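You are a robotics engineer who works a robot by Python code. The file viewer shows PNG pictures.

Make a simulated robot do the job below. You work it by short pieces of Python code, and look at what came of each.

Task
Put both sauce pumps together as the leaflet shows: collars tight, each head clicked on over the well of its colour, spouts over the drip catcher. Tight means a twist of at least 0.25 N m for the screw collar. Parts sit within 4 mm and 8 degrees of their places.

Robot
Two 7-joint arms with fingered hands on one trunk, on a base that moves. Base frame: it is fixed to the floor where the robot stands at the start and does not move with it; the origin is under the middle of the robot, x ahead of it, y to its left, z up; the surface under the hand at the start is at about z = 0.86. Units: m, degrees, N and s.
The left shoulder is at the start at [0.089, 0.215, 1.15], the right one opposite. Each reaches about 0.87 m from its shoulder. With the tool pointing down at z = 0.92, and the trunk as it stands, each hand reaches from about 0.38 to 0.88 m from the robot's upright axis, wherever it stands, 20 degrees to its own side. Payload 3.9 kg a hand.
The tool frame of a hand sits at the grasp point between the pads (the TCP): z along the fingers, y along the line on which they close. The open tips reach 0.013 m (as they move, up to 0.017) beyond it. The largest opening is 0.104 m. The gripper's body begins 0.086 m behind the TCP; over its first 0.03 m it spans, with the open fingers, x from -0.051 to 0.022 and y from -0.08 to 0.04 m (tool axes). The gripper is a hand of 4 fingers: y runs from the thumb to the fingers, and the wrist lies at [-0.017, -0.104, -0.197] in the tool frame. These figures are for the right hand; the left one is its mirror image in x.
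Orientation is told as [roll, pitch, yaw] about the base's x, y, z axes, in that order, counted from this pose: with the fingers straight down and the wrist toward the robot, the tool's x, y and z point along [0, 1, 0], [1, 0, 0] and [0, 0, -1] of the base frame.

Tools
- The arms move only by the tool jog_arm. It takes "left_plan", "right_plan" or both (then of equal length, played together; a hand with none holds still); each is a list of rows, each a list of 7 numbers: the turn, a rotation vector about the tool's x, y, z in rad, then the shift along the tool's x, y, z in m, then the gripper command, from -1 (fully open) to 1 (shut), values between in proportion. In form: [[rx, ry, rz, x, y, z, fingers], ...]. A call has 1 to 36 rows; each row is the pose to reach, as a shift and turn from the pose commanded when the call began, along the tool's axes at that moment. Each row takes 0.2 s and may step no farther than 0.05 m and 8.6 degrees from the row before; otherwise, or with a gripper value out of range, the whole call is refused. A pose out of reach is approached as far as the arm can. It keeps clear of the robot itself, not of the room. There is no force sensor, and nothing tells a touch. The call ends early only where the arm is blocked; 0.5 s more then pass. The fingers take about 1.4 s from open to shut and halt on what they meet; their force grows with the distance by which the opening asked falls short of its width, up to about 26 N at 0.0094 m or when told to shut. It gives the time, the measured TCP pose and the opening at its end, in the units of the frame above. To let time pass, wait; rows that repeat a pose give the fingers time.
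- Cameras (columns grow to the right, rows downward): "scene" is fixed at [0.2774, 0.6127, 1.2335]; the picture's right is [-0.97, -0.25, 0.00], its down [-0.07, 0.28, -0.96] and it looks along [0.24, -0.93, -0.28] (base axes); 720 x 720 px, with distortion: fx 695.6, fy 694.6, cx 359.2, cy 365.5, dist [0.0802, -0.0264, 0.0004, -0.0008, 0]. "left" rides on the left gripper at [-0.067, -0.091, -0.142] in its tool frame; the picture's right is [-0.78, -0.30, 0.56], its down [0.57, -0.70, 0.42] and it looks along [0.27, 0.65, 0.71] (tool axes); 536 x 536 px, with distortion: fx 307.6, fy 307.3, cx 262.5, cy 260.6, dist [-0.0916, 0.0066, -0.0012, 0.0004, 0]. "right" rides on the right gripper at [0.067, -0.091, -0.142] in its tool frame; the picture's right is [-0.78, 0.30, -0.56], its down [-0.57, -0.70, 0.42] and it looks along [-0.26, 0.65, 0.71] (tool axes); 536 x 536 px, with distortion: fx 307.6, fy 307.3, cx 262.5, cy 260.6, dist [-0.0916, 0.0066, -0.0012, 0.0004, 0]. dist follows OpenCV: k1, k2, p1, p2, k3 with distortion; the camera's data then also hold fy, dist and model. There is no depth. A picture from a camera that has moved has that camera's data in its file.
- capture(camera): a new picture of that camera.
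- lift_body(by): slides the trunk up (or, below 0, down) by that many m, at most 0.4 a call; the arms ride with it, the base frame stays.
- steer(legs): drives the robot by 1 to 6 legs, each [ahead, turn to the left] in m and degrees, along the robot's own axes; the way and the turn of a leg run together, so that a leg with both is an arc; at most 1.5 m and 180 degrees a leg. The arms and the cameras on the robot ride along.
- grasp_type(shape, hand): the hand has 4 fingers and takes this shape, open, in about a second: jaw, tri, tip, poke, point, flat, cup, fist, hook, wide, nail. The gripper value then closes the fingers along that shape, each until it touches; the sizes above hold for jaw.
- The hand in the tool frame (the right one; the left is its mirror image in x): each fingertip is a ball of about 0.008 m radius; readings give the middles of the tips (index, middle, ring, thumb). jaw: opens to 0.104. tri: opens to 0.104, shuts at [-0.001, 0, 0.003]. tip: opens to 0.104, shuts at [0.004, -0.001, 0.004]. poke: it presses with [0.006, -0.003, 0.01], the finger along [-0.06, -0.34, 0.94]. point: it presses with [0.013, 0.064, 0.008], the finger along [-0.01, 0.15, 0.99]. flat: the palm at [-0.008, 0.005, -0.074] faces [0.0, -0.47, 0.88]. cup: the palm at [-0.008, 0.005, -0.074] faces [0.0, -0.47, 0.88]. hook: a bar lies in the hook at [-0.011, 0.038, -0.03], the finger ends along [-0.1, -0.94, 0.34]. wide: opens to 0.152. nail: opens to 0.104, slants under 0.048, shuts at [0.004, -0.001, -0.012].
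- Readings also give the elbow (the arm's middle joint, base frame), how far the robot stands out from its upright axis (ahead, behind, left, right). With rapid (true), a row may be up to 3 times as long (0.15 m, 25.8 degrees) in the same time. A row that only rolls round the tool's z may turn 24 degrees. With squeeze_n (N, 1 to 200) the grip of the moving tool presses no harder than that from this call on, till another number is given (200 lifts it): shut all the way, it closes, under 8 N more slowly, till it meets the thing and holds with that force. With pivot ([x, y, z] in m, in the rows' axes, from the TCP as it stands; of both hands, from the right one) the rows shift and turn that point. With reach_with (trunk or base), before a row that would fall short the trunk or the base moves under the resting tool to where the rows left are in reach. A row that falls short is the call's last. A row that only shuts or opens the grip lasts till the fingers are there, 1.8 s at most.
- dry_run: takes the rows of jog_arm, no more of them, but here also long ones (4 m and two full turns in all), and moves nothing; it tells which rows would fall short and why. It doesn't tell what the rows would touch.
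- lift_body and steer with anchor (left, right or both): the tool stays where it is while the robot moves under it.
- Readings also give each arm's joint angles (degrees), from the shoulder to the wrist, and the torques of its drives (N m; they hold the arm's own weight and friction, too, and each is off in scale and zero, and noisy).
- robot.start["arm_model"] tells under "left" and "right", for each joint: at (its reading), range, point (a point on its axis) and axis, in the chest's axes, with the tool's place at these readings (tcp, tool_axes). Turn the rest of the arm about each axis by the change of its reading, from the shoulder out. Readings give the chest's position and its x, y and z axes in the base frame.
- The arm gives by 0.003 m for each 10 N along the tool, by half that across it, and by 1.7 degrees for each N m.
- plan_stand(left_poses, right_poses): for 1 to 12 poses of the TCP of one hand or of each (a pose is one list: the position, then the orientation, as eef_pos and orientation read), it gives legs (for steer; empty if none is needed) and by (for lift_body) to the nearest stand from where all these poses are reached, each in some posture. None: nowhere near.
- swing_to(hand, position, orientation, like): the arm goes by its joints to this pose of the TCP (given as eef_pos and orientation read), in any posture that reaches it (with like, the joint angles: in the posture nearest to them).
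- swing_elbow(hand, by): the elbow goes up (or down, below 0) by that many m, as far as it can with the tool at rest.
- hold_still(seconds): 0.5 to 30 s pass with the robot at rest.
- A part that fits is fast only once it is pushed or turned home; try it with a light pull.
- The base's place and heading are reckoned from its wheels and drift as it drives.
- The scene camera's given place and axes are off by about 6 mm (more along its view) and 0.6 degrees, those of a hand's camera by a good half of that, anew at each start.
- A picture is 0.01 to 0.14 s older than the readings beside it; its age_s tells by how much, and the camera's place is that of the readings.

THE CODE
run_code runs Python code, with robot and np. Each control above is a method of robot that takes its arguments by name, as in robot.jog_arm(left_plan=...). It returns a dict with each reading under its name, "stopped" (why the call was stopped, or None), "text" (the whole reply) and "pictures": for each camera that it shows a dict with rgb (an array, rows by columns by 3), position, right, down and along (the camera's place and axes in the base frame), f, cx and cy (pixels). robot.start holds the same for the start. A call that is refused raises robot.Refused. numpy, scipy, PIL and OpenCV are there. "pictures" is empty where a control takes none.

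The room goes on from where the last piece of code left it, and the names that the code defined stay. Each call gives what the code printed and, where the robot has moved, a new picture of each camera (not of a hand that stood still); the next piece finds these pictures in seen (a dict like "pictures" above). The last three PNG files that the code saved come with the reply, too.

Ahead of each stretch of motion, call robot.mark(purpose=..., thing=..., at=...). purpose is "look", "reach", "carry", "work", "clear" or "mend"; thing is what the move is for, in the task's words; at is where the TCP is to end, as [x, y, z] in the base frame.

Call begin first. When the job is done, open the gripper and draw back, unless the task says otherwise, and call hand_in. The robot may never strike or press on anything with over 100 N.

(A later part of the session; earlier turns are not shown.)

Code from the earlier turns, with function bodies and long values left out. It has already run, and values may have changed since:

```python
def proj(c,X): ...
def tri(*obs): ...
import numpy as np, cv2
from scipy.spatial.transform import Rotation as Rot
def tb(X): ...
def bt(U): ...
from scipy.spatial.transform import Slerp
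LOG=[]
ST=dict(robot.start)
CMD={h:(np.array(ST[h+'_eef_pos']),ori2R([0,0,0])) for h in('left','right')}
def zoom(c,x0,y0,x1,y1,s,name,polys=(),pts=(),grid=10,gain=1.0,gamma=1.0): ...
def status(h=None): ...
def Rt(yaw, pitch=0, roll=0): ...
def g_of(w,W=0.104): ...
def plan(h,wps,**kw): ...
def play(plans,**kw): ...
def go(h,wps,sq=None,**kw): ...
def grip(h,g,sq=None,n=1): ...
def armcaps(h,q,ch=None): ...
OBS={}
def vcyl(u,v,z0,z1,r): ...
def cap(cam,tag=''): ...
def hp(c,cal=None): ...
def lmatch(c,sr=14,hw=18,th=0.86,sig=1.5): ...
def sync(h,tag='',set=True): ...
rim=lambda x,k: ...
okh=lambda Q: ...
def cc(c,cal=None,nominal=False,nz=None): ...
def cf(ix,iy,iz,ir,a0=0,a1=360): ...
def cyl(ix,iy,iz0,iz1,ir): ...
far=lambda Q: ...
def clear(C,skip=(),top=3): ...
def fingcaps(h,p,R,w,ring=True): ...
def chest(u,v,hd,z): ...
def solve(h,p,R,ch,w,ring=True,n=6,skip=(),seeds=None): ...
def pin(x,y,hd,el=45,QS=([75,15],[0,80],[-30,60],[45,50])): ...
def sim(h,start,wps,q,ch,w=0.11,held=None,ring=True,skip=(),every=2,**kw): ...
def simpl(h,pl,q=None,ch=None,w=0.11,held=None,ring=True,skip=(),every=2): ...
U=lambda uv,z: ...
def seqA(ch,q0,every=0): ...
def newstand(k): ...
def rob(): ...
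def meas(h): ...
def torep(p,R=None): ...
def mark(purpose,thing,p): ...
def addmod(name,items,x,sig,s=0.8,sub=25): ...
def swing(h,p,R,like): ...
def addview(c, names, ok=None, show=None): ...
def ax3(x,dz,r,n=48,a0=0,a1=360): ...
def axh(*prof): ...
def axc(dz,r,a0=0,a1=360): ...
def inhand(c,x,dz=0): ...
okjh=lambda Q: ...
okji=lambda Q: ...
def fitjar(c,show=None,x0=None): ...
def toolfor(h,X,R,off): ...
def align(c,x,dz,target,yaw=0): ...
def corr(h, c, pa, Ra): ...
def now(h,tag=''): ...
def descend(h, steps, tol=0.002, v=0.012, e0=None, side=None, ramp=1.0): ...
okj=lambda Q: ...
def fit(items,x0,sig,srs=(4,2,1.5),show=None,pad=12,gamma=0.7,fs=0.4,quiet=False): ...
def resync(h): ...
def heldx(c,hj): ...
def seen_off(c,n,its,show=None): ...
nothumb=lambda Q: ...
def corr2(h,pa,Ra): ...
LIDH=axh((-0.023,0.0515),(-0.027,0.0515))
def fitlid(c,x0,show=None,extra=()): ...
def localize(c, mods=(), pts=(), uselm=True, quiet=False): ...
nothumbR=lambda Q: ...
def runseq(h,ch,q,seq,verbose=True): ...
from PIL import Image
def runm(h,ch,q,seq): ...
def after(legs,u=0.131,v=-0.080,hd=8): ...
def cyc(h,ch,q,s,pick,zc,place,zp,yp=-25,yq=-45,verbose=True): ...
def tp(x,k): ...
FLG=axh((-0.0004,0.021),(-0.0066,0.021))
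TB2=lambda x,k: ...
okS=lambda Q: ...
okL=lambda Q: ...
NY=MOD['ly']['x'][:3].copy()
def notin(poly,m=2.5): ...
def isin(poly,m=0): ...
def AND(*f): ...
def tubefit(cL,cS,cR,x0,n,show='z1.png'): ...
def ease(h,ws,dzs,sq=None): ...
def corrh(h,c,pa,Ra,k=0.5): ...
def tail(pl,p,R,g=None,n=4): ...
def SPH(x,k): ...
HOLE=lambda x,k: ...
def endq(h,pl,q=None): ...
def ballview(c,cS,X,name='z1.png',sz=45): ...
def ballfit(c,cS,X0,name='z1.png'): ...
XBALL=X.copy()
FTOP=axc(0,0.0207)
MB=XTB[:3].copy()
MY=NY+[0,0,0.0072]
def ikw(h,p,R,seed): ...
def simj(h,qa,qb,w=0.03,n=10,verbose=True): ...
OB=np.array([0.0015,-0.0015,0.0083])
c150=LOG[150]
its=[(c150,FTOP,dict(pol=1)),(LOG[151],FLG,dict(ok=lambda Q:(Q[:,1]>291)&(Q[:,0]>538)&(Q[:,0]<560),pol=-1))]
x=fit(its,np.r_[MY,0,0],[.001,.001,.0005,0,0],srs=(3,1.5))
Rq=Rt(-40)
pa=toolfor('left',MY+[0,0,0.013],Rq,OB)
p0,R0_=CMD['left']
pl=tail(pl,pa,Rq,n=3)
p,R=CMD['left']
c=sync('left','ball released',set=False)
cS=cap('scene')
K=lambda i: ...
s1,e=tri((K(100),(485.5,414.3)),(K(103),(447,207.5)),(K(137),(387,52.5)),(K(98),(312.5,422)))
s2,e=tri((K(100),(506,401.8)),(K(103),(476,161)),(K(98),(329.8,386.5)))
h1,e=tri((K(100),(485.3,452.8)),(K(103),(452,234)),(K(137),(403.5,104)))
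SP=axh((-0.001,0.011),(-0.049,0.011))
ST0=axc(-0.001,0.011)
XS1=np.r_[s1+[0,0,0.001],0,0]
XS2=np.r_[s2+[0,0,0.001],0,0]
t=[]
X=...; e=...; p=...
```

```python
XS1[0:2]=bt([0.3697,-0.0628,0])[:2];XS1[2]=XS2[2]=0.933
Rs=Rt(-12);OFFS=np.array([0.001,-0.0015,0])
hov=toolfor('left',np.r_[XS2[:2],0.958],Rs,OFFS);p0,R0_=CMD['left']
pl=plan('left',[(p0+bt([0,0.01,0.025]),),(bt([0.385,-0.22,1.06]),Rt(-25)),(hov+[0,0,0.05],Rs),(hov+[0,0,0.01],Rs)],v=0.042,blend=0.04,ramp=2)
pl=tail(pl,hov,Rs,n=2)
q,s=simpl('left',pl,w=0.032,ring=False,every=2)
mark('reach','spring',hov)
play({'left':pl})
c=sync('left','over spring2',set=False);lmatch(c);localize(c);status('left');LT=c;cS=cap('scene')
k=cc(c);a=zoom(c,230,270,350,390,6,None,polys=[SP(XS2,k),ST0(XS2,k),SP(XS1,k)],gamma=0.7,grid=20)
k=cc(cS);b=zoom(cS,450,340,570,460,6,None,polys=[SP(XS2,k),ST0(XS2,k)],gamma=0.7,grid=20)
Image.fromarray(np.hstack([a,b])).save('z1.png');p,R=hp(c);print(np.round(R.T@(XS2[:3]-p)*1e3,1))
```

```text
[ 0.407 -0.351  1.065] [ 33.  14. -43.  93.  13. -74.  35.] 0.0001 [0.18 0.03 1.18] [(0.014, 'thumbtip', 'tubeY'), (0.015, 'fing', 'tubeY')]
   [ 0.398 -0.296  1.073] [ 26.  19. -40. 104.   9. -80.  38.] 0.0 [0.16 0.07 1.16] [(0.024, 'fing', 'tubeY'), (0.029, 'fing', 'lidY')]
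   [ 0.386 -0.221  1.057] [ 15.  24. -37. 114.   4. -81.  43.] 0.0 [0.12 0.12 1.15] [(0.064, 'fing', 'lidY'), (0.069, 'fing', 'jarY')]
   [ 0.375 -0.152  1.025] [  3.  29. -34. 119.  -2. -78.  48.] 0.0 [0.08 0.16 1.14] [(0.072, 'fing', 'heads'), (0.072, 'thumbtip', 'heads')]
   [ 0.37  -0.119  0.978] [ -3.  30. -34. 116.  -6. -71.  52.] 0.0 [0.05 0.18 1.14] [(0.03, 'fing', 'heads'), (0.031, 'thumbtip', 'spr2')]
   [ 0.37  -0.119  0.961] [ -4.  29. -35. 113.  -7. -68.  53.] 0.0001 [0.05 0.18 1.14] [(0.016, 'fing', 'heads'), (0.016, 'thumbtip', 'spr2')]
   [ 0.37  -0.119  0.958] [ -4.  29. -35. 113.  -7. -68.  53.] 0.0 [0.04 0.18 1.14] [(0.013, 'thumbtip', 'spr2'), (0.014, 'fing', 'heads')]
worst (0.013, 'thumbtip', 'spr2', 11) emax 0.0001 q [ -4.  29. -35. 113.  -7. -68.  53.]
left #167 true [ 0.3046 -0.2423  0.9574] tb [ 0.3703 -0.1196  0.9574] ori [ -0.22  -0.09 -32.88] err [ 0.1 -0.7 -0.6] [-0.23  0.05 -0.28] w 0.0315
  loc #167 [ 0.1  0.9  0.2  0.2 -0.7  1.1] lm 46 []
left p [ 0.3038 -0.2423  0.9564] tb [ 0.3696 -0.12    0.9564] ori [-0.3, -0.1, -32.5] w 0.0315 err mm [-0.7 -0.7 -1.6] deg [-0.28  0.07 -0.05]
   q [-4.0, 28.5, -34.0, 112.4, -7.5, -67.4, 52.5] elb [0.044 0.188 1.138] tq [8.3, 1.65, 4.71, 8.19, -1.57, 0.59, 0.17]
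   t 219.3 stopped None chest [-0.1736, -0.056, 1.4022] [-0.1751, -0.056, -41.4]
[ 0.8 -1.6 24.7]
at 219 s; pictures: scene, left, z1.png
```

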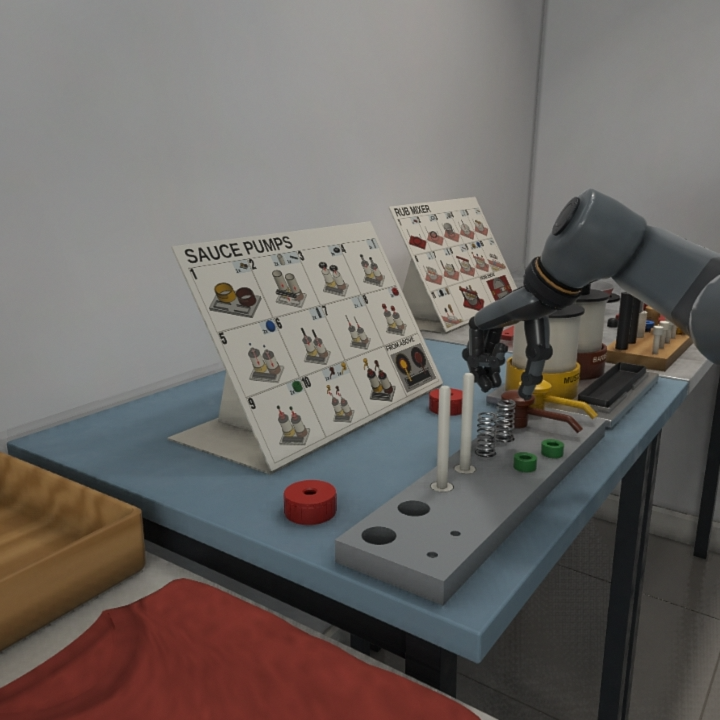

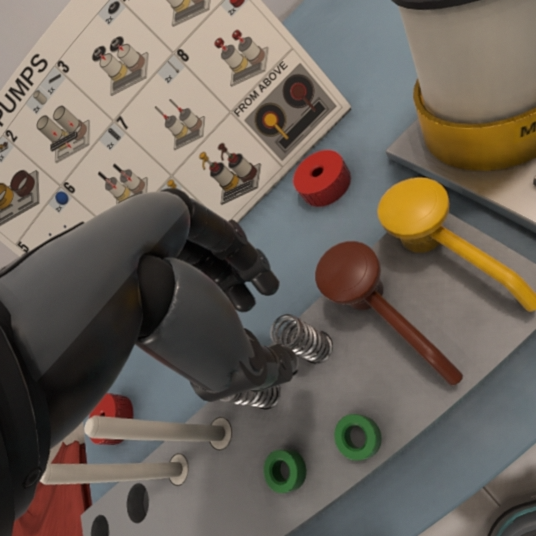

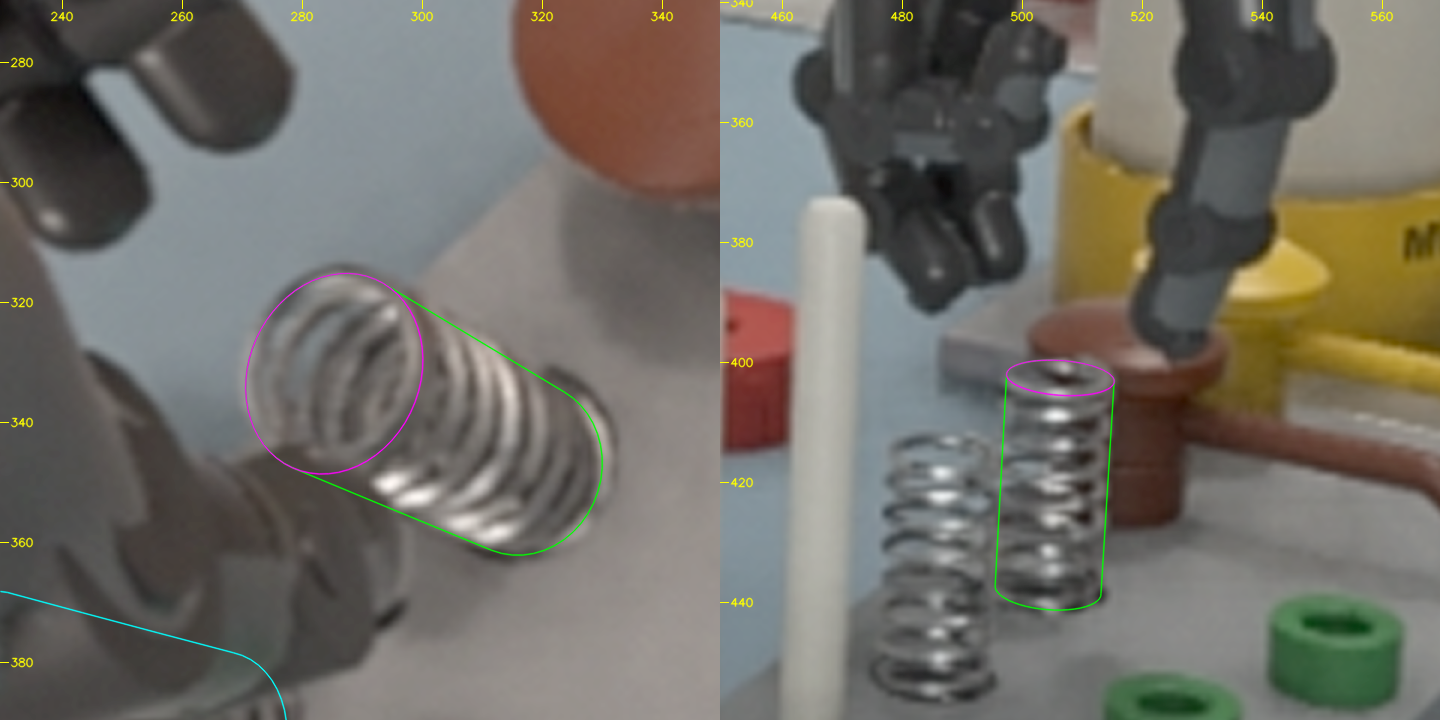

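```python
L167=LT
pa=toolfor('left',np.r_[XS2[:2]+bt([0.0003,-0.0003,0])[:2],0.929],Rs,[0.0013,-0.001,0]);pc,Rc=corrh('left',LT,pa,Rs,0.5)
pl=plan('left',[(pc+[0,0,0.004],Rc)],v=0.015,ramp=1);pl=tail(pl,pc,Rc,n=2);play({'left':pl})
grip('left',1,sq=5);print(ST['left_width'],np.round(ST['left_fingertips'],4));cg=cap('left','spring gripped');lmatch(cg);localize(cg)
mark('carry','spring',MB+[0,0,0.03])
go('left',[(CMD['left'][0]+[0,0,0.04],)],v=0.01,ramp=1.5)
c=sync('left','spring lifted',set=False);lmatch(c);localize(c);cS=cap('scene');LT2=c
x0=XS2.copy();x0[:3]+=hp(c)[0]-hp(cg)[0];SL=0.07;SP=axh((-0.001,0.011),(-SL+0.001,0.011))
k=cc(c);a=zoom(c,230,270,350,390,6,None,polys=[SP(x0,k),ST0(x0,k)],gamma=0.7,grid=20)
k=cc(cS);b=zoom(cS,450,340,570,460,6,None,polys=[SP(x0,k),ST0(x0,k)],gamma=0.7,grid=20)
Image.fromarray(np.hstack([a,b])).save('z1.png')
```

```text
0.0146 [[-0.0085  0.0167  0.0035]
 [ 0.0111  0.0168  0.0038]
 [ 0.0292 -0.0074 -0.0587]
 [ 0.0007 -0.0155  0.0029]]
  loc #169 [ 0.8 -0.4  1.2 -0.1 -1.5 -0.6] lm 44 []
left #170 true [ 0.3033 -0.243   0.9707] tb [ 0.3694 -0.1207  0.9707] ori [  0.11   0.26 -32.79] err [-0.6 -0.9  1.5] [ 0.12  0.16 -0.3 ] w 0.0146
  loc #170 [ 0.   0.7  0.1  0.5 -0.6  0.6] lm 49 []
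at 224 s; pictures: scene, left, z1.png
```

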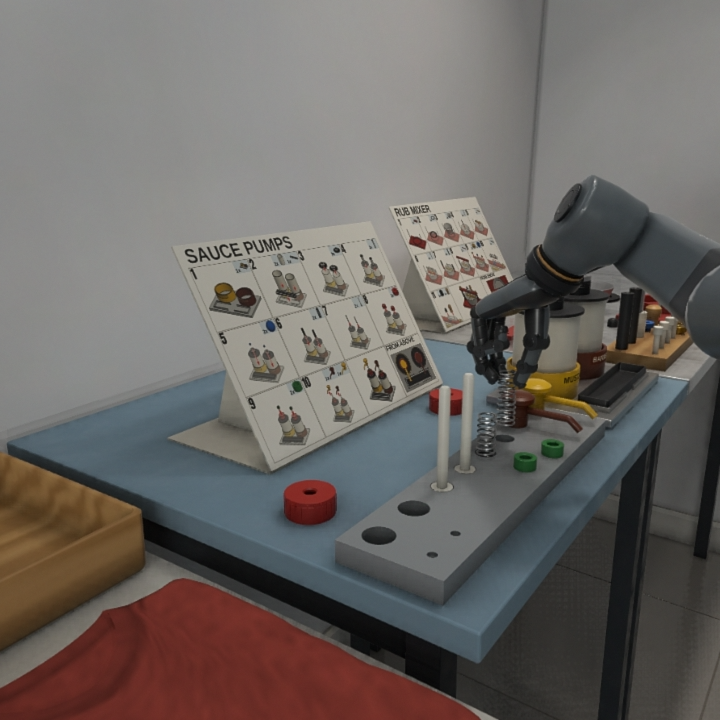

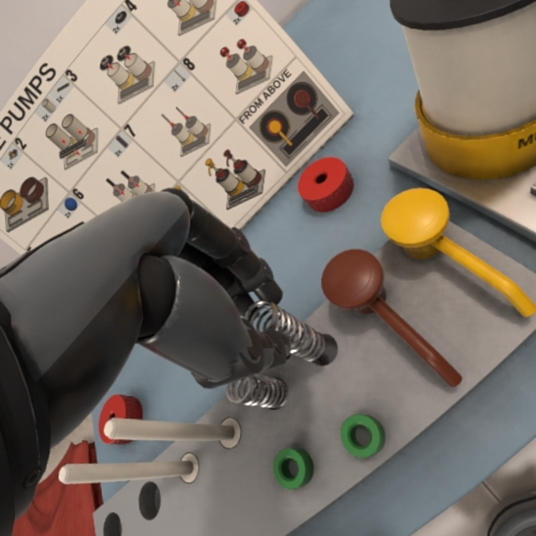

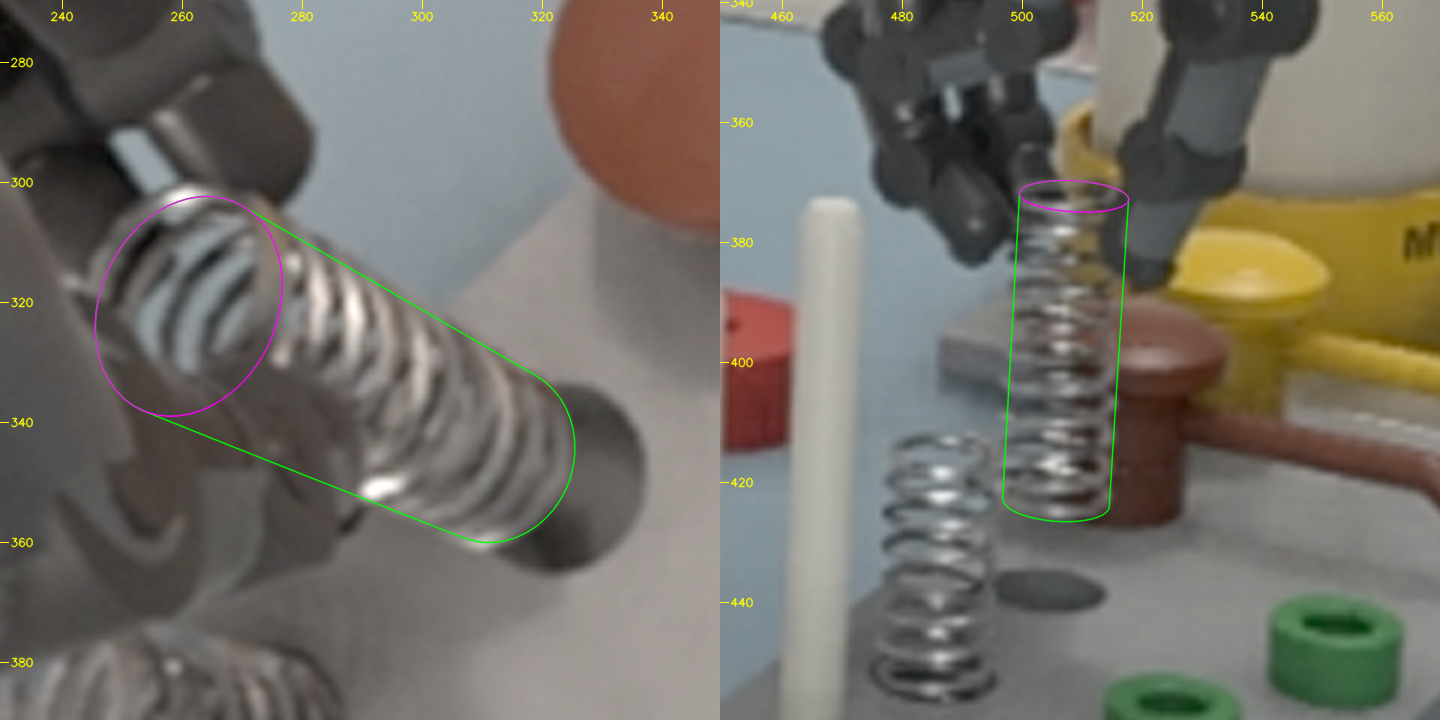

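```python
k=cc(c);kS=cc(cS)
tp_=ax3(x0,-0.001,0)[0];bo_=ax3(x0,-SL+0.001,0)[0]
A,e1=tri((k,proj(k,tp_)+[-1.2,-2.2]),(kS,proj(kS,tp_)+[-1.4,0]));B,e2=tri((k,proj(k,bo_)+[-0.3,0.3]),(kS,proj(kS,bo_)+[0,-0.3]))
a=(A-B)/np.linalg.norm(A-B);print(np.linalg.norm(A-B),e1,e2)
XS=np.r_[A+a*0.001,-a[1],a[0]];HS=inhand(c,XS,-SL)
OBS.pop('spr2')
pa,Ra=align(LT2,XS,-SL,MB+[0,0,0.005],yaw=-33);p0,R0_=CMD['left']
pl=plan('left',[(p0+[0,0,0.10],),(bt([0.39,-0.26,1.135]),Slerp([0,1],Rot.from_matrix([R0_,Ra]))(0.5).as_matrix()),(pa+bt([0,0.03,0.022]),Ra),(pa+[0,0,0.01],Ra)],v=0.04,blend=0.05,ramp=2.5)
pl=tail(pl,pa,Ra,n=3)
q,s=simpl('left',pl,w=0.015,ring=False,every=3,held=(0.02,0.056,0.011))
mark('carry','spring',pa)
play({'left':pl})
c=sync('left','spring over tube B',set=False);cS=cap('scene');cR=cap('right');status('left');lmatch(c)
def locB(c):localize(c,[('lb',LIDH,dict(pol=1,ok=AND(lambda Q:(Q[:,0]>320)|(Q[:,1]>395)))),('ly',LIDH,dict(pol=1,ok=lambda Q:Q[:,1]>410))])
def locY(c):localize(c,[('ly',LIDH,dict(pol=1,ok=AND(lambda Q:(Q[:,0]>320)|(Q[:,1]>395)))),('lb',LIDH,dict(pol=1,ok=lambda Q:Q[:,0]>Q[:,0].mean()))])
def locR(c):localize(c,[('lb',LIDH,dict(pol=1)),('ly',LIDH,dict(pol=1))],uselm=False,quiet=True)
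def view3(c,cS,cR,curves,X,name='z1.png',hw=0.035,gamma=0.7):
    t=[]
    for c_ in (c,cS,cR):
        if c_ is None:continue
        k=cc(c_);u,v=proj(k,X);s=hw*k['f']/np.linalg.norm(X-k['position'])*1.15
        t.append(cv2.resize(zoom(c_,u-s,v-s,u+s+1e-6,v+s+1e-6,320/s,None,polys=[f(x,k) for f,x in curves],gamma=gamma,grid=10),(640,640)))
    Image.fromarray(np.hstack(t)).save(name)
locB(c);locR(cR);x0=heldx(c,HS);print('tip-mouth',np.round(tb(ax3(x0,-SL,0)[0]-MB)*1e3,1))
view3(c,cS,cR,[(SP,x0),(FTOP,np.r_[MB,0,0])],MB+[0,0,0.012]);LT3=c
```

```text
0.06726485625131884 [[0.1, 0.1], [-0.0, -0.0]] [[-0.1, -0.1], [0.1, 0.0]]
  in hand: top [ 1.9  0.6 -1.8] tilt deg (tool x,y) [-0.29 -1.5 ] ref [ 1.6 -1.3 68.2]
   [ 0.37  -0.12   0.977] [ -3.  29. -33. 115.  -6. -71.  52.] 0.0001 [0.05 0.18 1.14] [(0.02, 'held', 'heads'), (0.028, 'fing', 'heads')]
   [ 0.372 -0.136  1.066] [  3.  29. -31. 125.  -0. -86.  47.] 0.0 [0.08 0.17 1.14] [(0.061, 'held', 'heads'), (0.087, 'held', 'spr1')]
   [ 0.386 -0.232  1.121] [ 21.  23. -35. 118.   7. -91.  42.] 0.0 [0.15 0.1  1.16] [(0.081, 'held', 'lidY'), (0.086, 'held', 'jarY')]
   [ 0.398 -0.345  1.134] [ 36.  14. -40. 101.  12. -85.  39.] 0.0 [0.19 0.02 1.19] [(0.031, 'held', 'tubeY'), (0.035, 'held', 'lidY')]
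   [ 0.408 -0.46   1.13 ] [ 51.   3. -44.  75.  18. -74.  35.] 0.0001 [ 0.21 -0.06  1.23] [(0.026, 'held', 'tubeB'), (0.031, 'held', 'lidB')]
   [ 0.409 -0.489  1.117] [ 55.  -1. -45.  66.  18. -69.  36.] 0.0 [ 0.2  -0.09  1.25] [(0.019, 'held', 'tubeB'), (0.023, 'held', 'lidB')]
   [ 0.409 -0.489  1.111] [ 55.  -1. -45.  65.  18. -68.  36.] 0.0 [ 0.2  -0.09  1.25] [(0.015, 'held', 'tubeB'), (0.019, 'held', 'lidB')]
worst (0.015, 'held', 'tubeB', 17) emax 0.0001 q [ 55.  -1. -45.  65.  18. -68.  36.]
left #172 true [ 0.2101 -0.6015  1.1123] tb [ 0.4083 -0.4892  1.1123] ori [  0.42  -1.29 -65.9 ] err [-0.7  0.2  0.8] [ 0.24 -0.03 -0.13] w 0.0145
left p [ 0.2105 -0.6011  1.1113] tb [ 0.4085 -0.4885  1.1113] ori [0.5, -1.4, -65.6] w 0.0145 err mm [-0.2  0.7 -0.2] deg [ 0.21 -0.16  0.01]
   q [60.4, 6.1, -56.5, 67.7, 27.7, -65.2, 43.7] elb [ 0.234 -0.066  1.273] tq [18.68, 1.15, 8.59, 5.86, -1.58, 0.65, 0.26]
   t 227.6 stopped None chest [-0.1753, -0.0562, 1.4046] [-0.1751, -0.056, -41.4]
  loc #172 [-0.2 -0.1 -0.5 -0.7 -3.4  1. ] lm 19 [('lb', 160, 0.11), ('ly', 146, 0.15)]
tip-mouth [-0.6  0.1  5.3]
at 228 s; pictures: scene, left, z1.png
```

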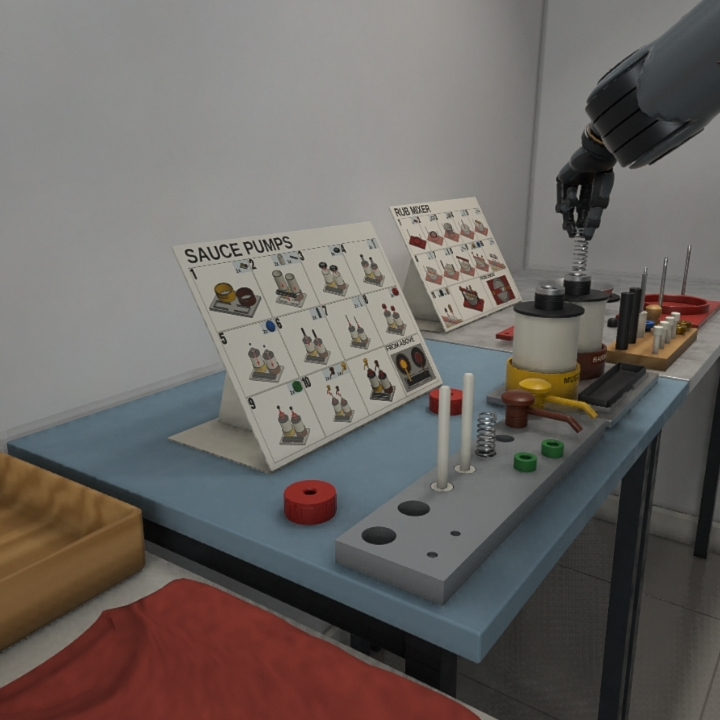

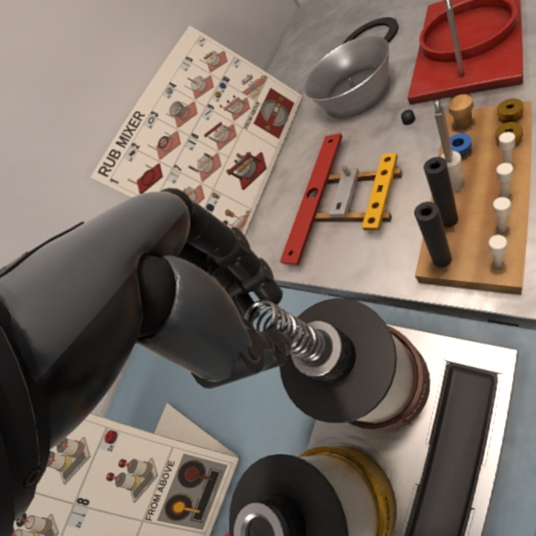

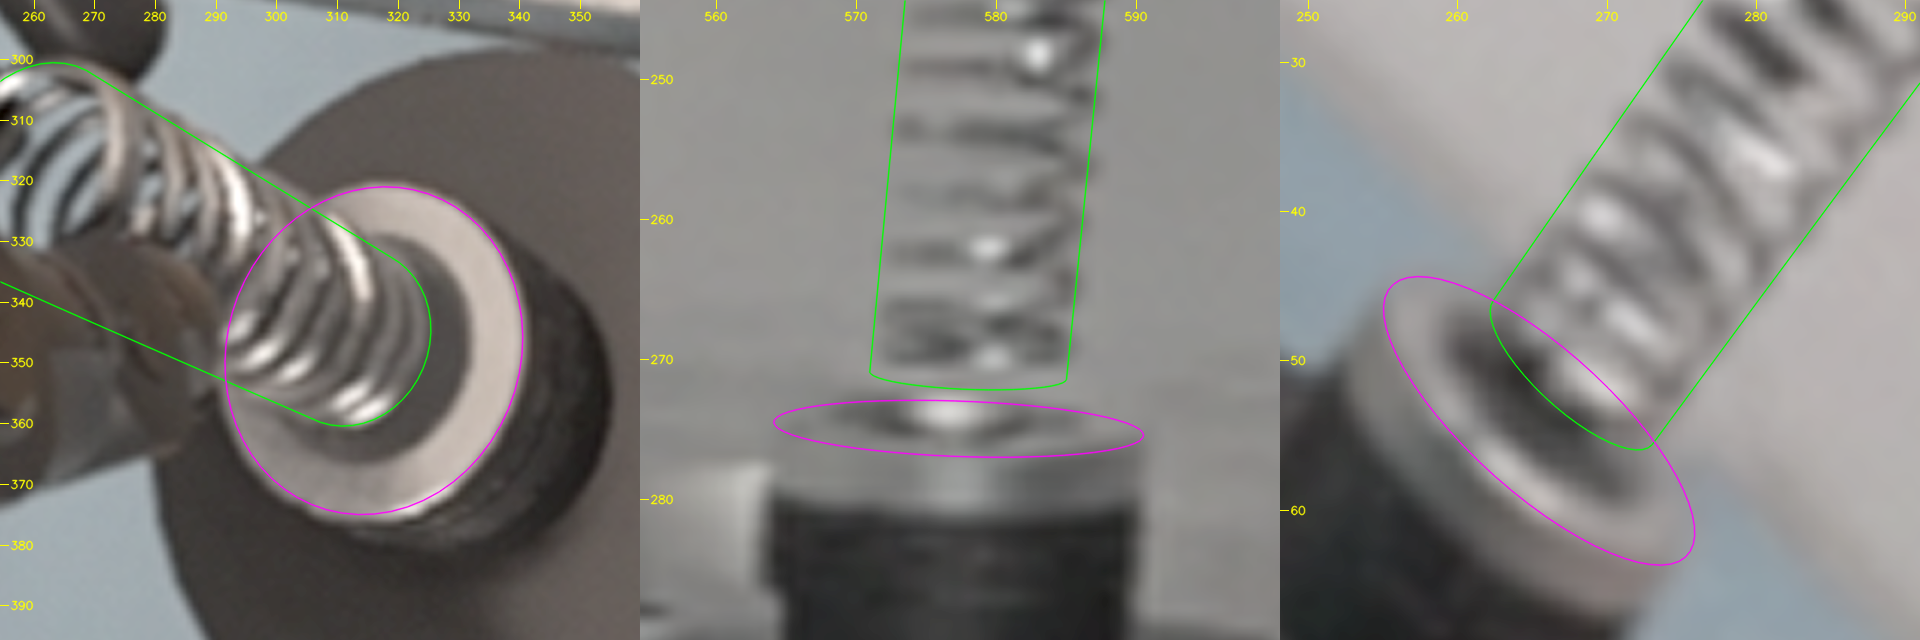

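```python
d=bt([0.0004,0.0002,0])
go('left',[(CMD['left'][0]+d+[0,0,-0.002],),(CMD['left'][0]+d+[0,0,-0.017],)],v=0.004,ramp=1,blend=0.001)
c=sync('left','spring in tube B',set=False);cS=cap('scene');cR=cap('right');lmatch(c);locB(c);locR(cR);x0=heldx(c,HS)
view3(c,cS,cR,[(SP,x0),(ST0,x0),(FTOP,np.r_[MB,0,0])],MB+[0,0,0.028],hw=0.045);print(ST['left_joint torques'])
```

```text
left #175 true [ 0.2116 -0.6013  1.0955] tb [ 0.4096 -0.4884  1.0955] ori [  0.48  -1.31 -65.81] err [0.4 0.5 1. ] [ 0.26 -0.09 -0.05] w 0.0145
  loc #175 [-0.7 -0.5 -1.9 -0.2 -2.7 -0.4] lm 17 [('lb', 172, 0.11), ('ly', 135, 0.14)]
[19.01, 0.16, 9.05, 5.33, -1.35, 0.83, 0.18]
at 229 s; pictures: scene, left, z1.png
```

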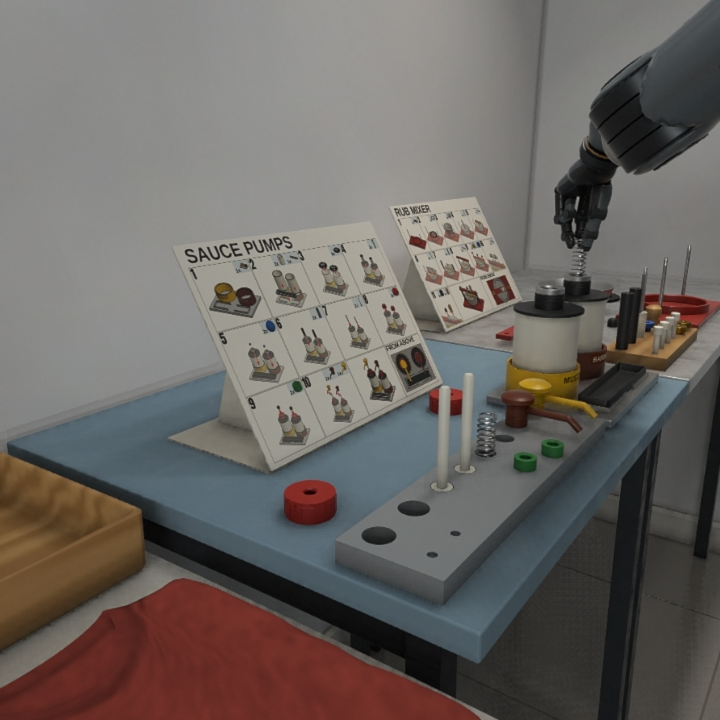

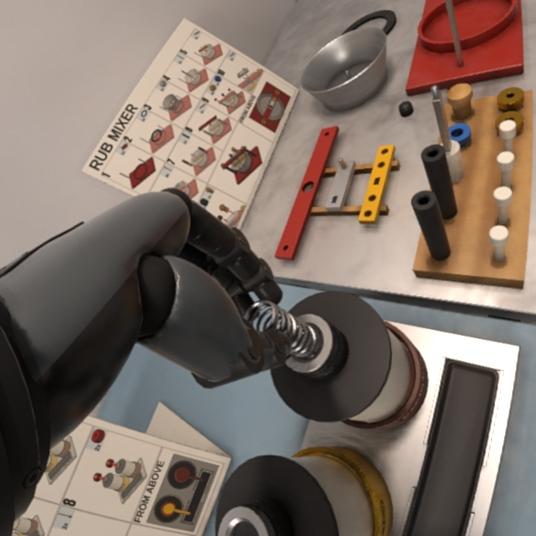

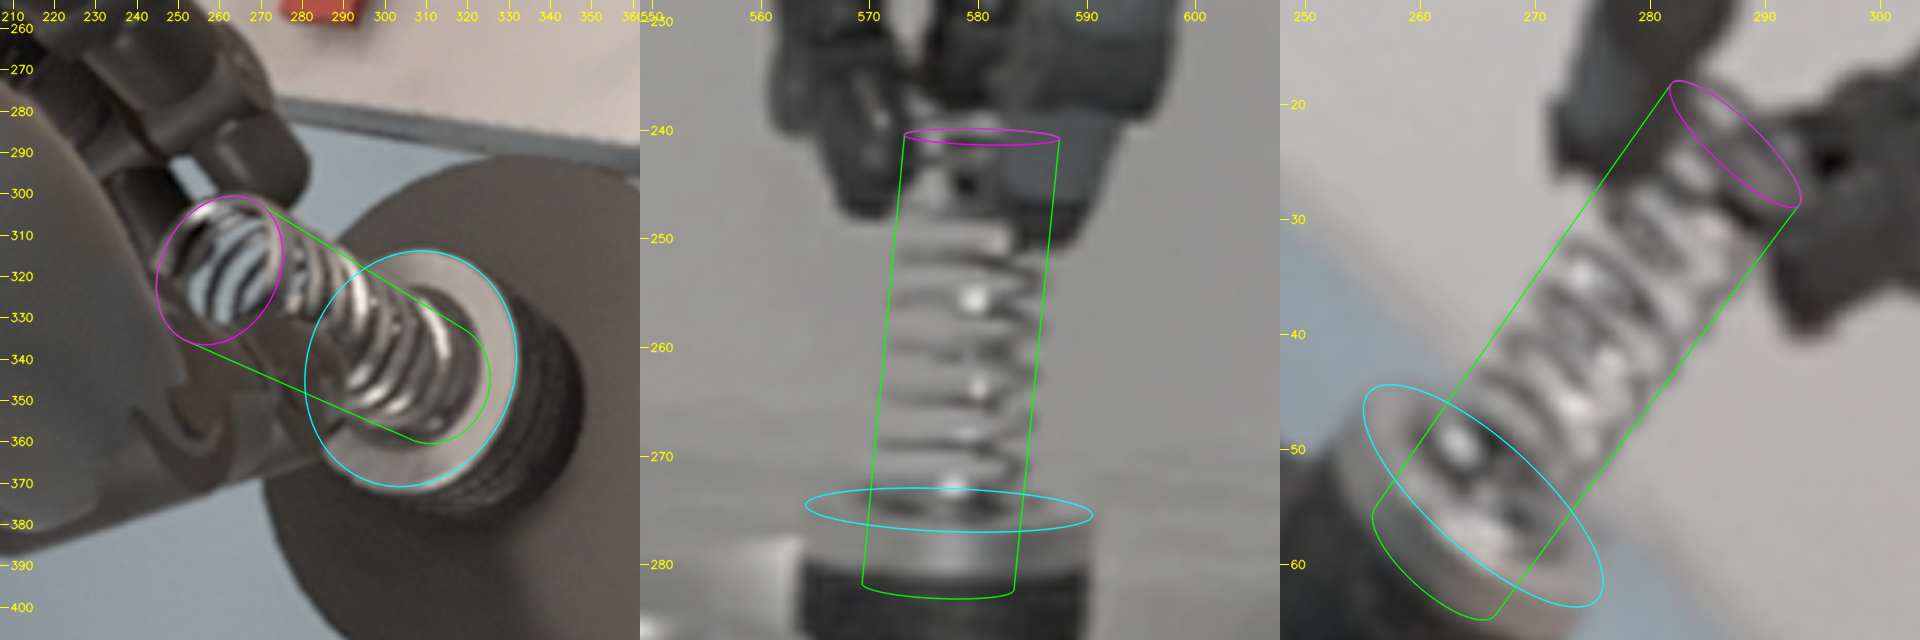

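```python
pl=plan('left',[(CMD['left'][0]+[0,0,-0.036],)],v=0.012,ramp=1.5);p,R,_=pl[-1]
play({'left':pl+[(p,R,g_of(0.02)),(p,R,g_of(0.033))]})
c=sync('left','spring released',set=False);cS=cap('scene');cR=cap('right');lmatch(c);locB(c);locR(cR)
view3(c,cS,cR,[(FTOP,np.r_[MB,0,0])],MB+[0,0,0.01],hw=0.045)
_ac=armcaps
def ringcaps(h,p,R):
    sg=1 if h=='left' else -1;T=lambda x,y,z:p+R@np.array([sg*x,y,z])
    return [('ring',T(0.035,0.03,-0.08),T(0.033,0.035,-0.04),0.011),('ring',T(0.033,0.035,-0.04),T(0.03,-0.007,-0.054),0.01)]
for yaw,roll in [(-40,0),(-40,8),(-35,10),(-45,8)]:
    R=Rt(yaw,0,roll);p=np.r_[XS1[:2],0.9295];q,e=ikw('left',p,R,[-10,5,-5,110,15,-65,-20]);C=armcaps('left',q)+fingcaps('left',p,R,0.033,False)+ringcaps('left',p,R)
    print(yaw,roll,clear(C,skip=('spr1',),top=4))
```

```text
left #178 true [ 0.2097 -0.6033  1.0598] tb [ 0.4085 -0.4909  1.0598] ori [  0.4   -1.39 -65.85] err [-1.5 -1.5  1.3] [ 0.15 -0.06 -0.08] w 0.03
  loc #178 [ 0.8  0.9 -1.3  0.3 -2.8  0.2] lm 12 [('lb', 172, 0.12), ('ly', 145, 0.12)]
-40 0 [(0.002, 'palm', 'pist2'), (0.01, 'ring', 'pist2'), (0.02, 'thumb', 'pist2'), (0.024, 'thumbtip', 'pist2')]
-40 8 [(0.012, 'palm', 'pist2'), (0.014, 'ring', 'pist2'), (0.025, 'thumbtip', 'pist2'), (0.029, 'thumb', 'pist2')]
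-35 10 [(0.015, 'ring', 'pist2'), (0.016, 'palm', 'pist2'), (0.027, 'thumbtip', 'pist2'), (0.034, 'thumb', 'pist2')]
-45 8 [(0.011, 'palm', 'pist2'), (0.015, 'ring', 'pist2'), (0.022, 'thumbtip', 'pist2'), (0.025, 'thumb', 'pist2')]
at 232 s; pictures: scene, left, z1.png
```

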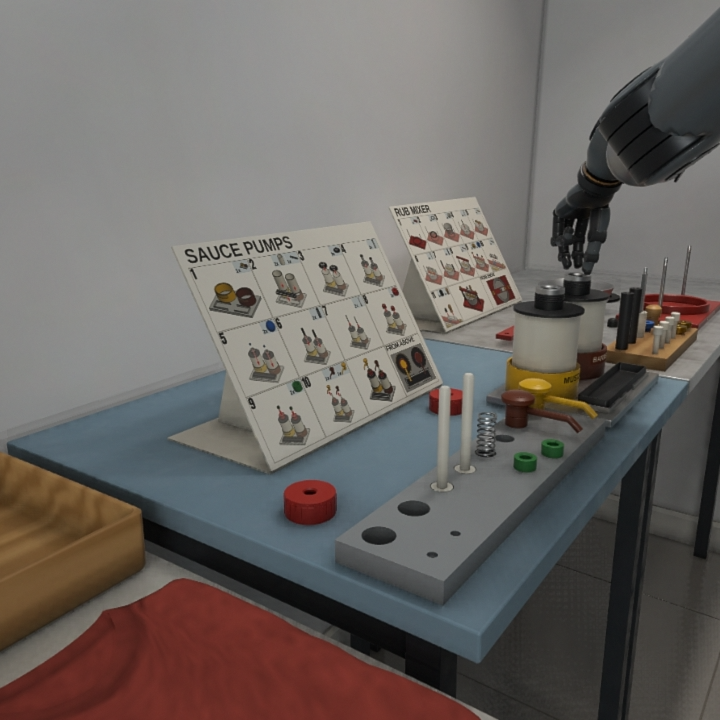

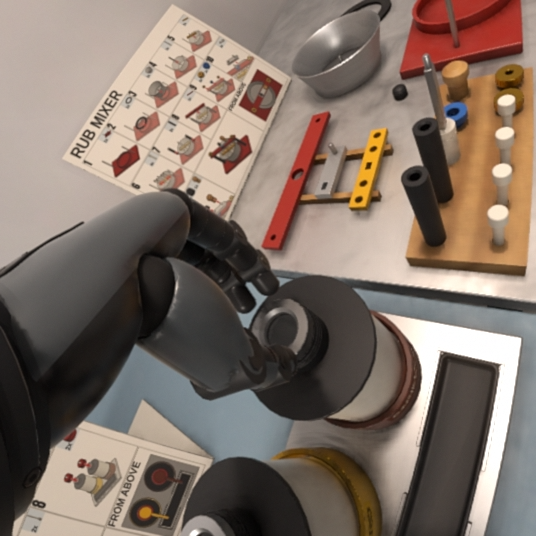

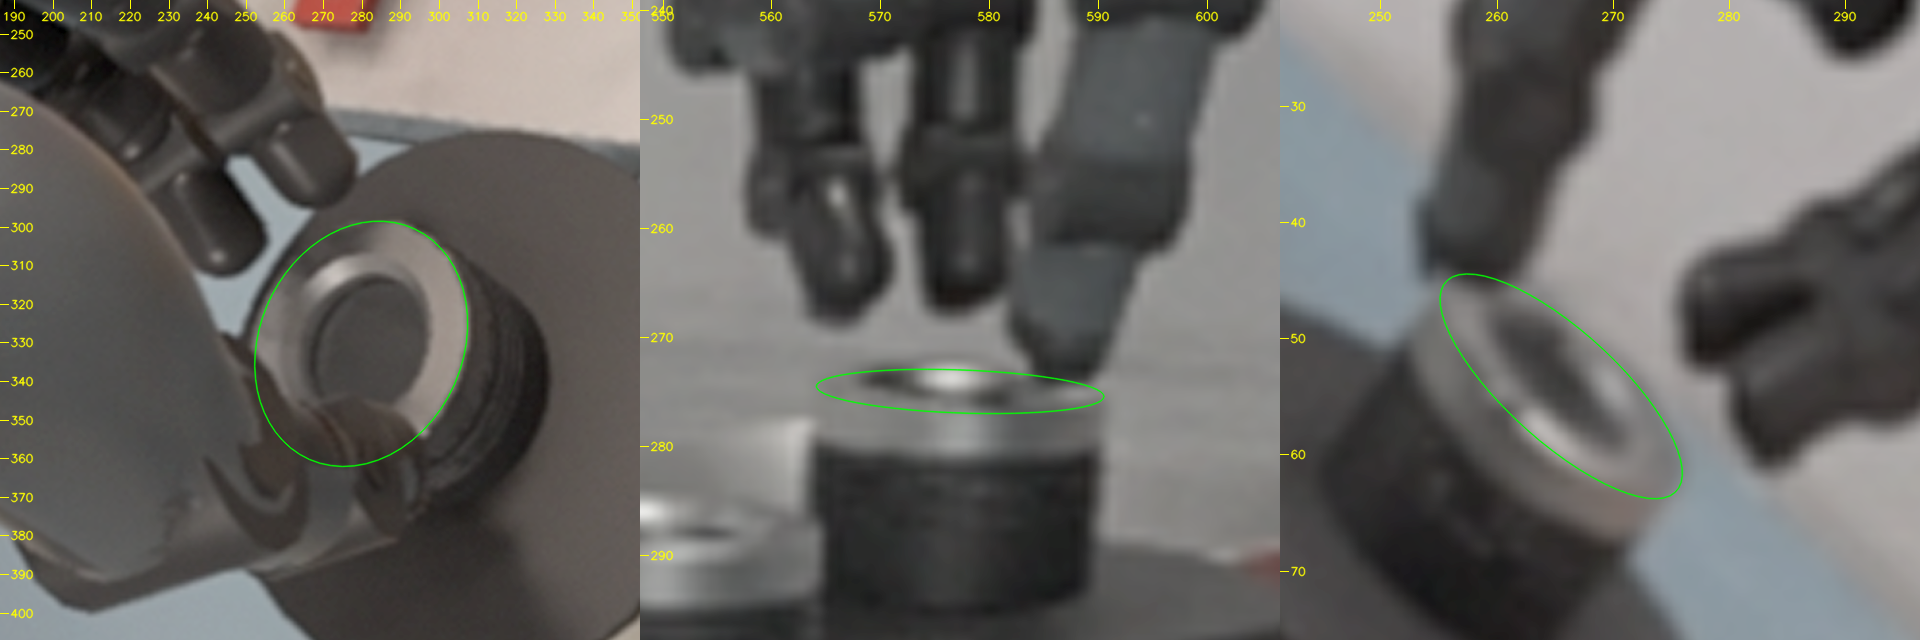

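```python
_fc=fingcaps
def fingcaps(h,p,R,w,ring=True):return _fc(h,p,R,w,ring)+([] if ring else ringcaps(h,p,R))
Rs=Rt(-35,0,10);OFFG=np.array([0.0015,0.0,0.0065])
pg=toolfor('left',np.r_[XS1[:2],0.9235],Rs,OFFG);hov=pg+[0,0,0.03];p0,R0_=CMD['left']
pl=plan('left',[(p0+bt([0,0.01,0.028]),),(bt([0.40,-0.30,1.085]),Rt(-40,0,3)),(hov+bt([0,-0.025,0.06]),Rs),(hov+[0,0,0.01],Rs)],v=0.045,blend=0.04,ramp=2)
pl=tail(pl,hov,Rs,n=2)
q,s=simpl('left',pl,w=0.032,ring=False,every=2)
mark('reach','spring',hov)
play({'left':pl})
c=sync('left','over spring1',set=False);lmatch(c);localize(c);status('left');LT=c;cS=cap('scene')
SP0=axh((-0.001,0.011),(-0.049,0.011))
view3(c,cS,None,[(SP0,XS1),(ST0,XS1)],XS1[:3]+[0,0,0.01],hw=0.05);p,R=hp(c);print(np.round(tb(p-hov)*1e3,1))
```

```text
[ 0.409 -0.485  1.069] [ 57.   5. -58.  64.  25. -60.  44.] 0.0002 [ 0.22 -0.07  1.26] [(0.018, 'thumbtip', 'tubeB'), (0.019, 'fing', 'tubeB')]
   [ 0.406 -0.42   1.086] [ 50.  16. -56.  83.  23. -69.  45.] 0.0001 [ 0.23 -0.01  1.24] [(0.041, 'fing', 'tubeB'), (0.045, 'fing', 'lidB')]
   [ 0.402 -0.332  1.085] [ 40.  28. -53. 101.  21. -74.  46.] 0.0 [0.23 0.07 1.22] [(0.035, 'fing', 'tubeY'), (0.036, 'fing', 'tubeY')]
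   [ 0.392 -0.246  1.068] [ 30.  39. -51. 114.  19. -74.  46.] 0.0 [0.2  0.15 1.21] [(0.053, 'fing', 'lidY'), (0.057, 'fing', 'tubeY')]
   [ 0.379 -0.163  1.042] [ 18.  50. -48. 123.  14. -70.  47.] 0.0 [0.16 0.22 1.22] [(0.088, 'fing', 'heads'), (0.088, 'thumbtip', 'heads')]
   [ 0.369 -0.088  1.006] [  6.  59. -46. 125.   8. -61.  49.] 0.0 [0.12 0.27 1.24] [(0.049, 'thumbtip', 'pist2'), (0.059, 'thumbtip', 'spr1')]
   [ 0.368 -0.065  0.97 ] [  2.  60. -46. 121.   4. -54.  50.] 0.0 [0.11 0.28 1.24] [(0.024, 'thumbtip', 'spr1'), (0.025, 'fing', 'spr1')]
   [ 0.368 -0.065  0.96 ] [  2.  59. -47. 119.   3. -53.  50.] 0.0001 [0.1  0.27 1.24] [(0.015, 'thumbtip', 'spr1'), (0.017, 'fing', 'spr1')]
worst (0.015, 'thumbtip', 'spr1', 14) emax 0.0002 q [  2.  59. -47. 119.   3. -53.  50.]
left #181 true [ 0.3209 -0.1908  0.9594] tb [ 0.3675 -0.0657  0.9594] ori [  9.76   0.12 -55.7 ] err [-0.9 -0.5 -0.3] [-0.04  0.26 -0.1 ] w 0.0301
  loc #181 [-0.2  0.5  0.5 -0.6 -1.1  0.1] lm 44 []
left p [ 0.3215 -0.1908  0.9601] tb [ 0.3681 -0.0655  0.9601] ori [9.7, 0.1, -55.6] w 0.0301 err mm [-0.3 -0.4  0.5] deg [-0.06  0.3  -0.15]
   q [2.8, 60.0, -47.6, 119.3, 3.6, -53.1, 51.6] elb [0.114 0.28  1.238] tq [8.71, 4.72, 8.52, 6.24, -1.41, 0.49, 0.12]
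   t 235.2 stopped None chest [-0.1758, -0.0548, 1.4026] [-0.1751, -0.056, -41.4]
[-1.  -0.4  0.2]
at 235 s; pictures: scene, left, z1.png
```

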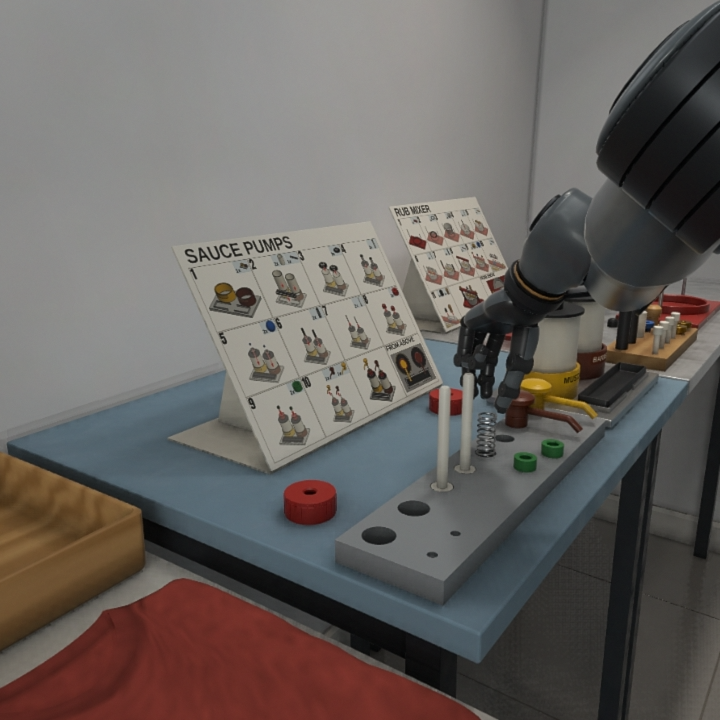

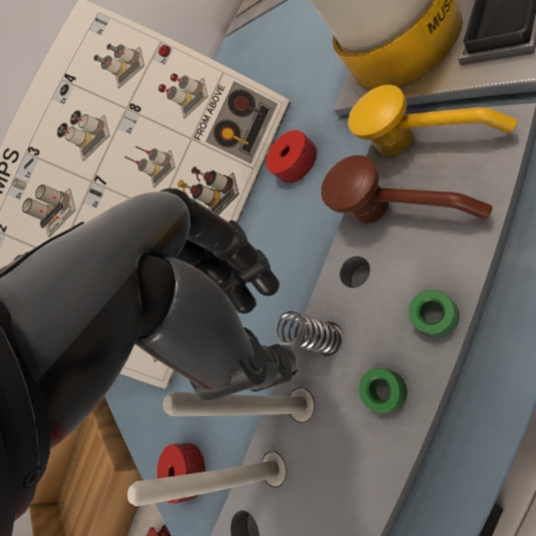

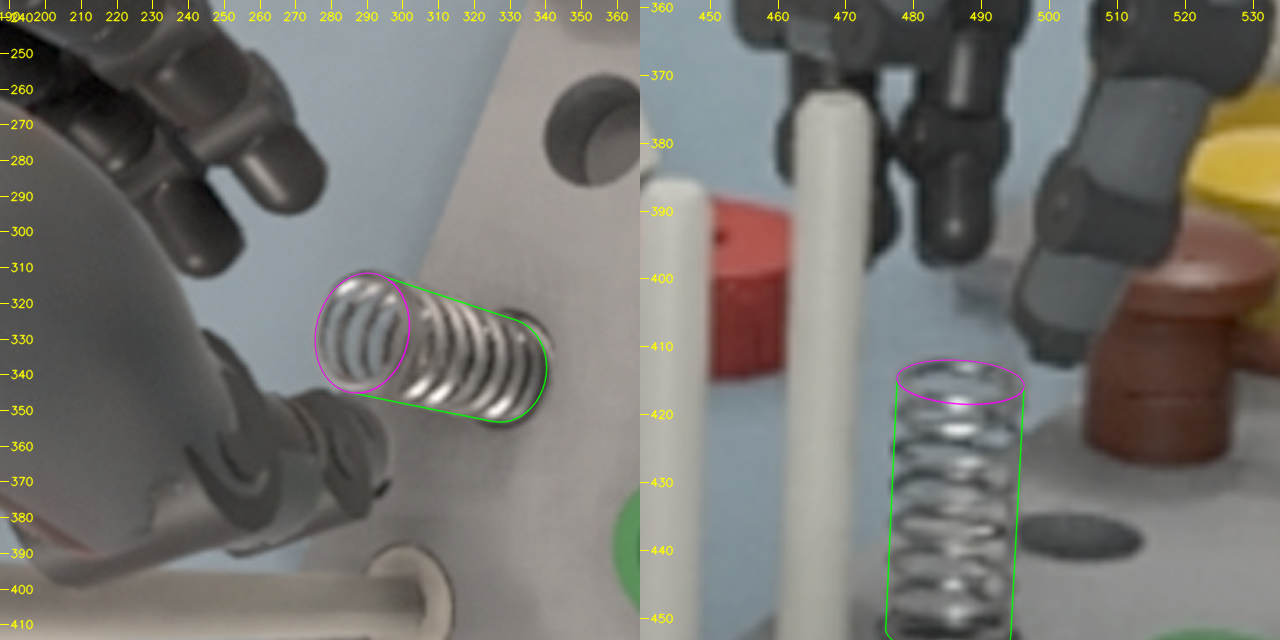

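```python
L181=LT
pc,Rc=corrh('left',LT,pg+bt([0.0003,0,0]),Rs,0.5)
pl=plan('left',[(pc+[0,0,0.004],Rc)],v=0.015,ramp=1);pl=tail(pl,pc,Rc,n=2);play({'left':pl})
grip('left',1,sq=5);print(ST['left_width'],np.round(ST['left_fingertips'],4));cg=cap('left','spring gripped');lmatch(cg);localize(cg)
mark('carry','spring',MY+[0,0,0.03])
go('left',[(CMD['left'][0]+[0,0,0.04],)],v=0.01,ramp=1.5)
c=sync('left','spring lifted',set=False);lmatch(c);localize(c);cS=cap('scene');LT2=c
x0=XS1.copy();x0[:3]+=hp(c)[0]-hp(cg)[0];SL=0.0693;SP=axh((-0.001,0.011),(-SL+0.001,0.011))
view3(c,cS,None,[(SP,x0),(ST0,x0)],x0[:3]+[0,0,-0.033],hw=0.04)
```

```text
0.0142 [[-0.0083  0.0148  0.0045]
 [ 0.0107  0.0155  0.0045]
 [ 0.0298 -0.007  -0.0569]
 [-0.0003 -0.0171  0.0027]]
  loc #183 [-0.7 -0.3  0.6 -1.1 -0.9 -1.2] lm 40 []
left #184 true [ 0.3208 -0.1897  0.9691] tb [ 0.3671 -0.0647  0.9691] ori [ 10.29   0.02 -55.64] err [-1.8  0.7 -0.4] [ 0.15 -0.13 -0.09] w 0.0124
  loc #184 [ 0.4 -0.5  0.9 -0.9 -1.  -0.4] lm 43 []
at 239 s; pictures: scene, left, z1.png
```

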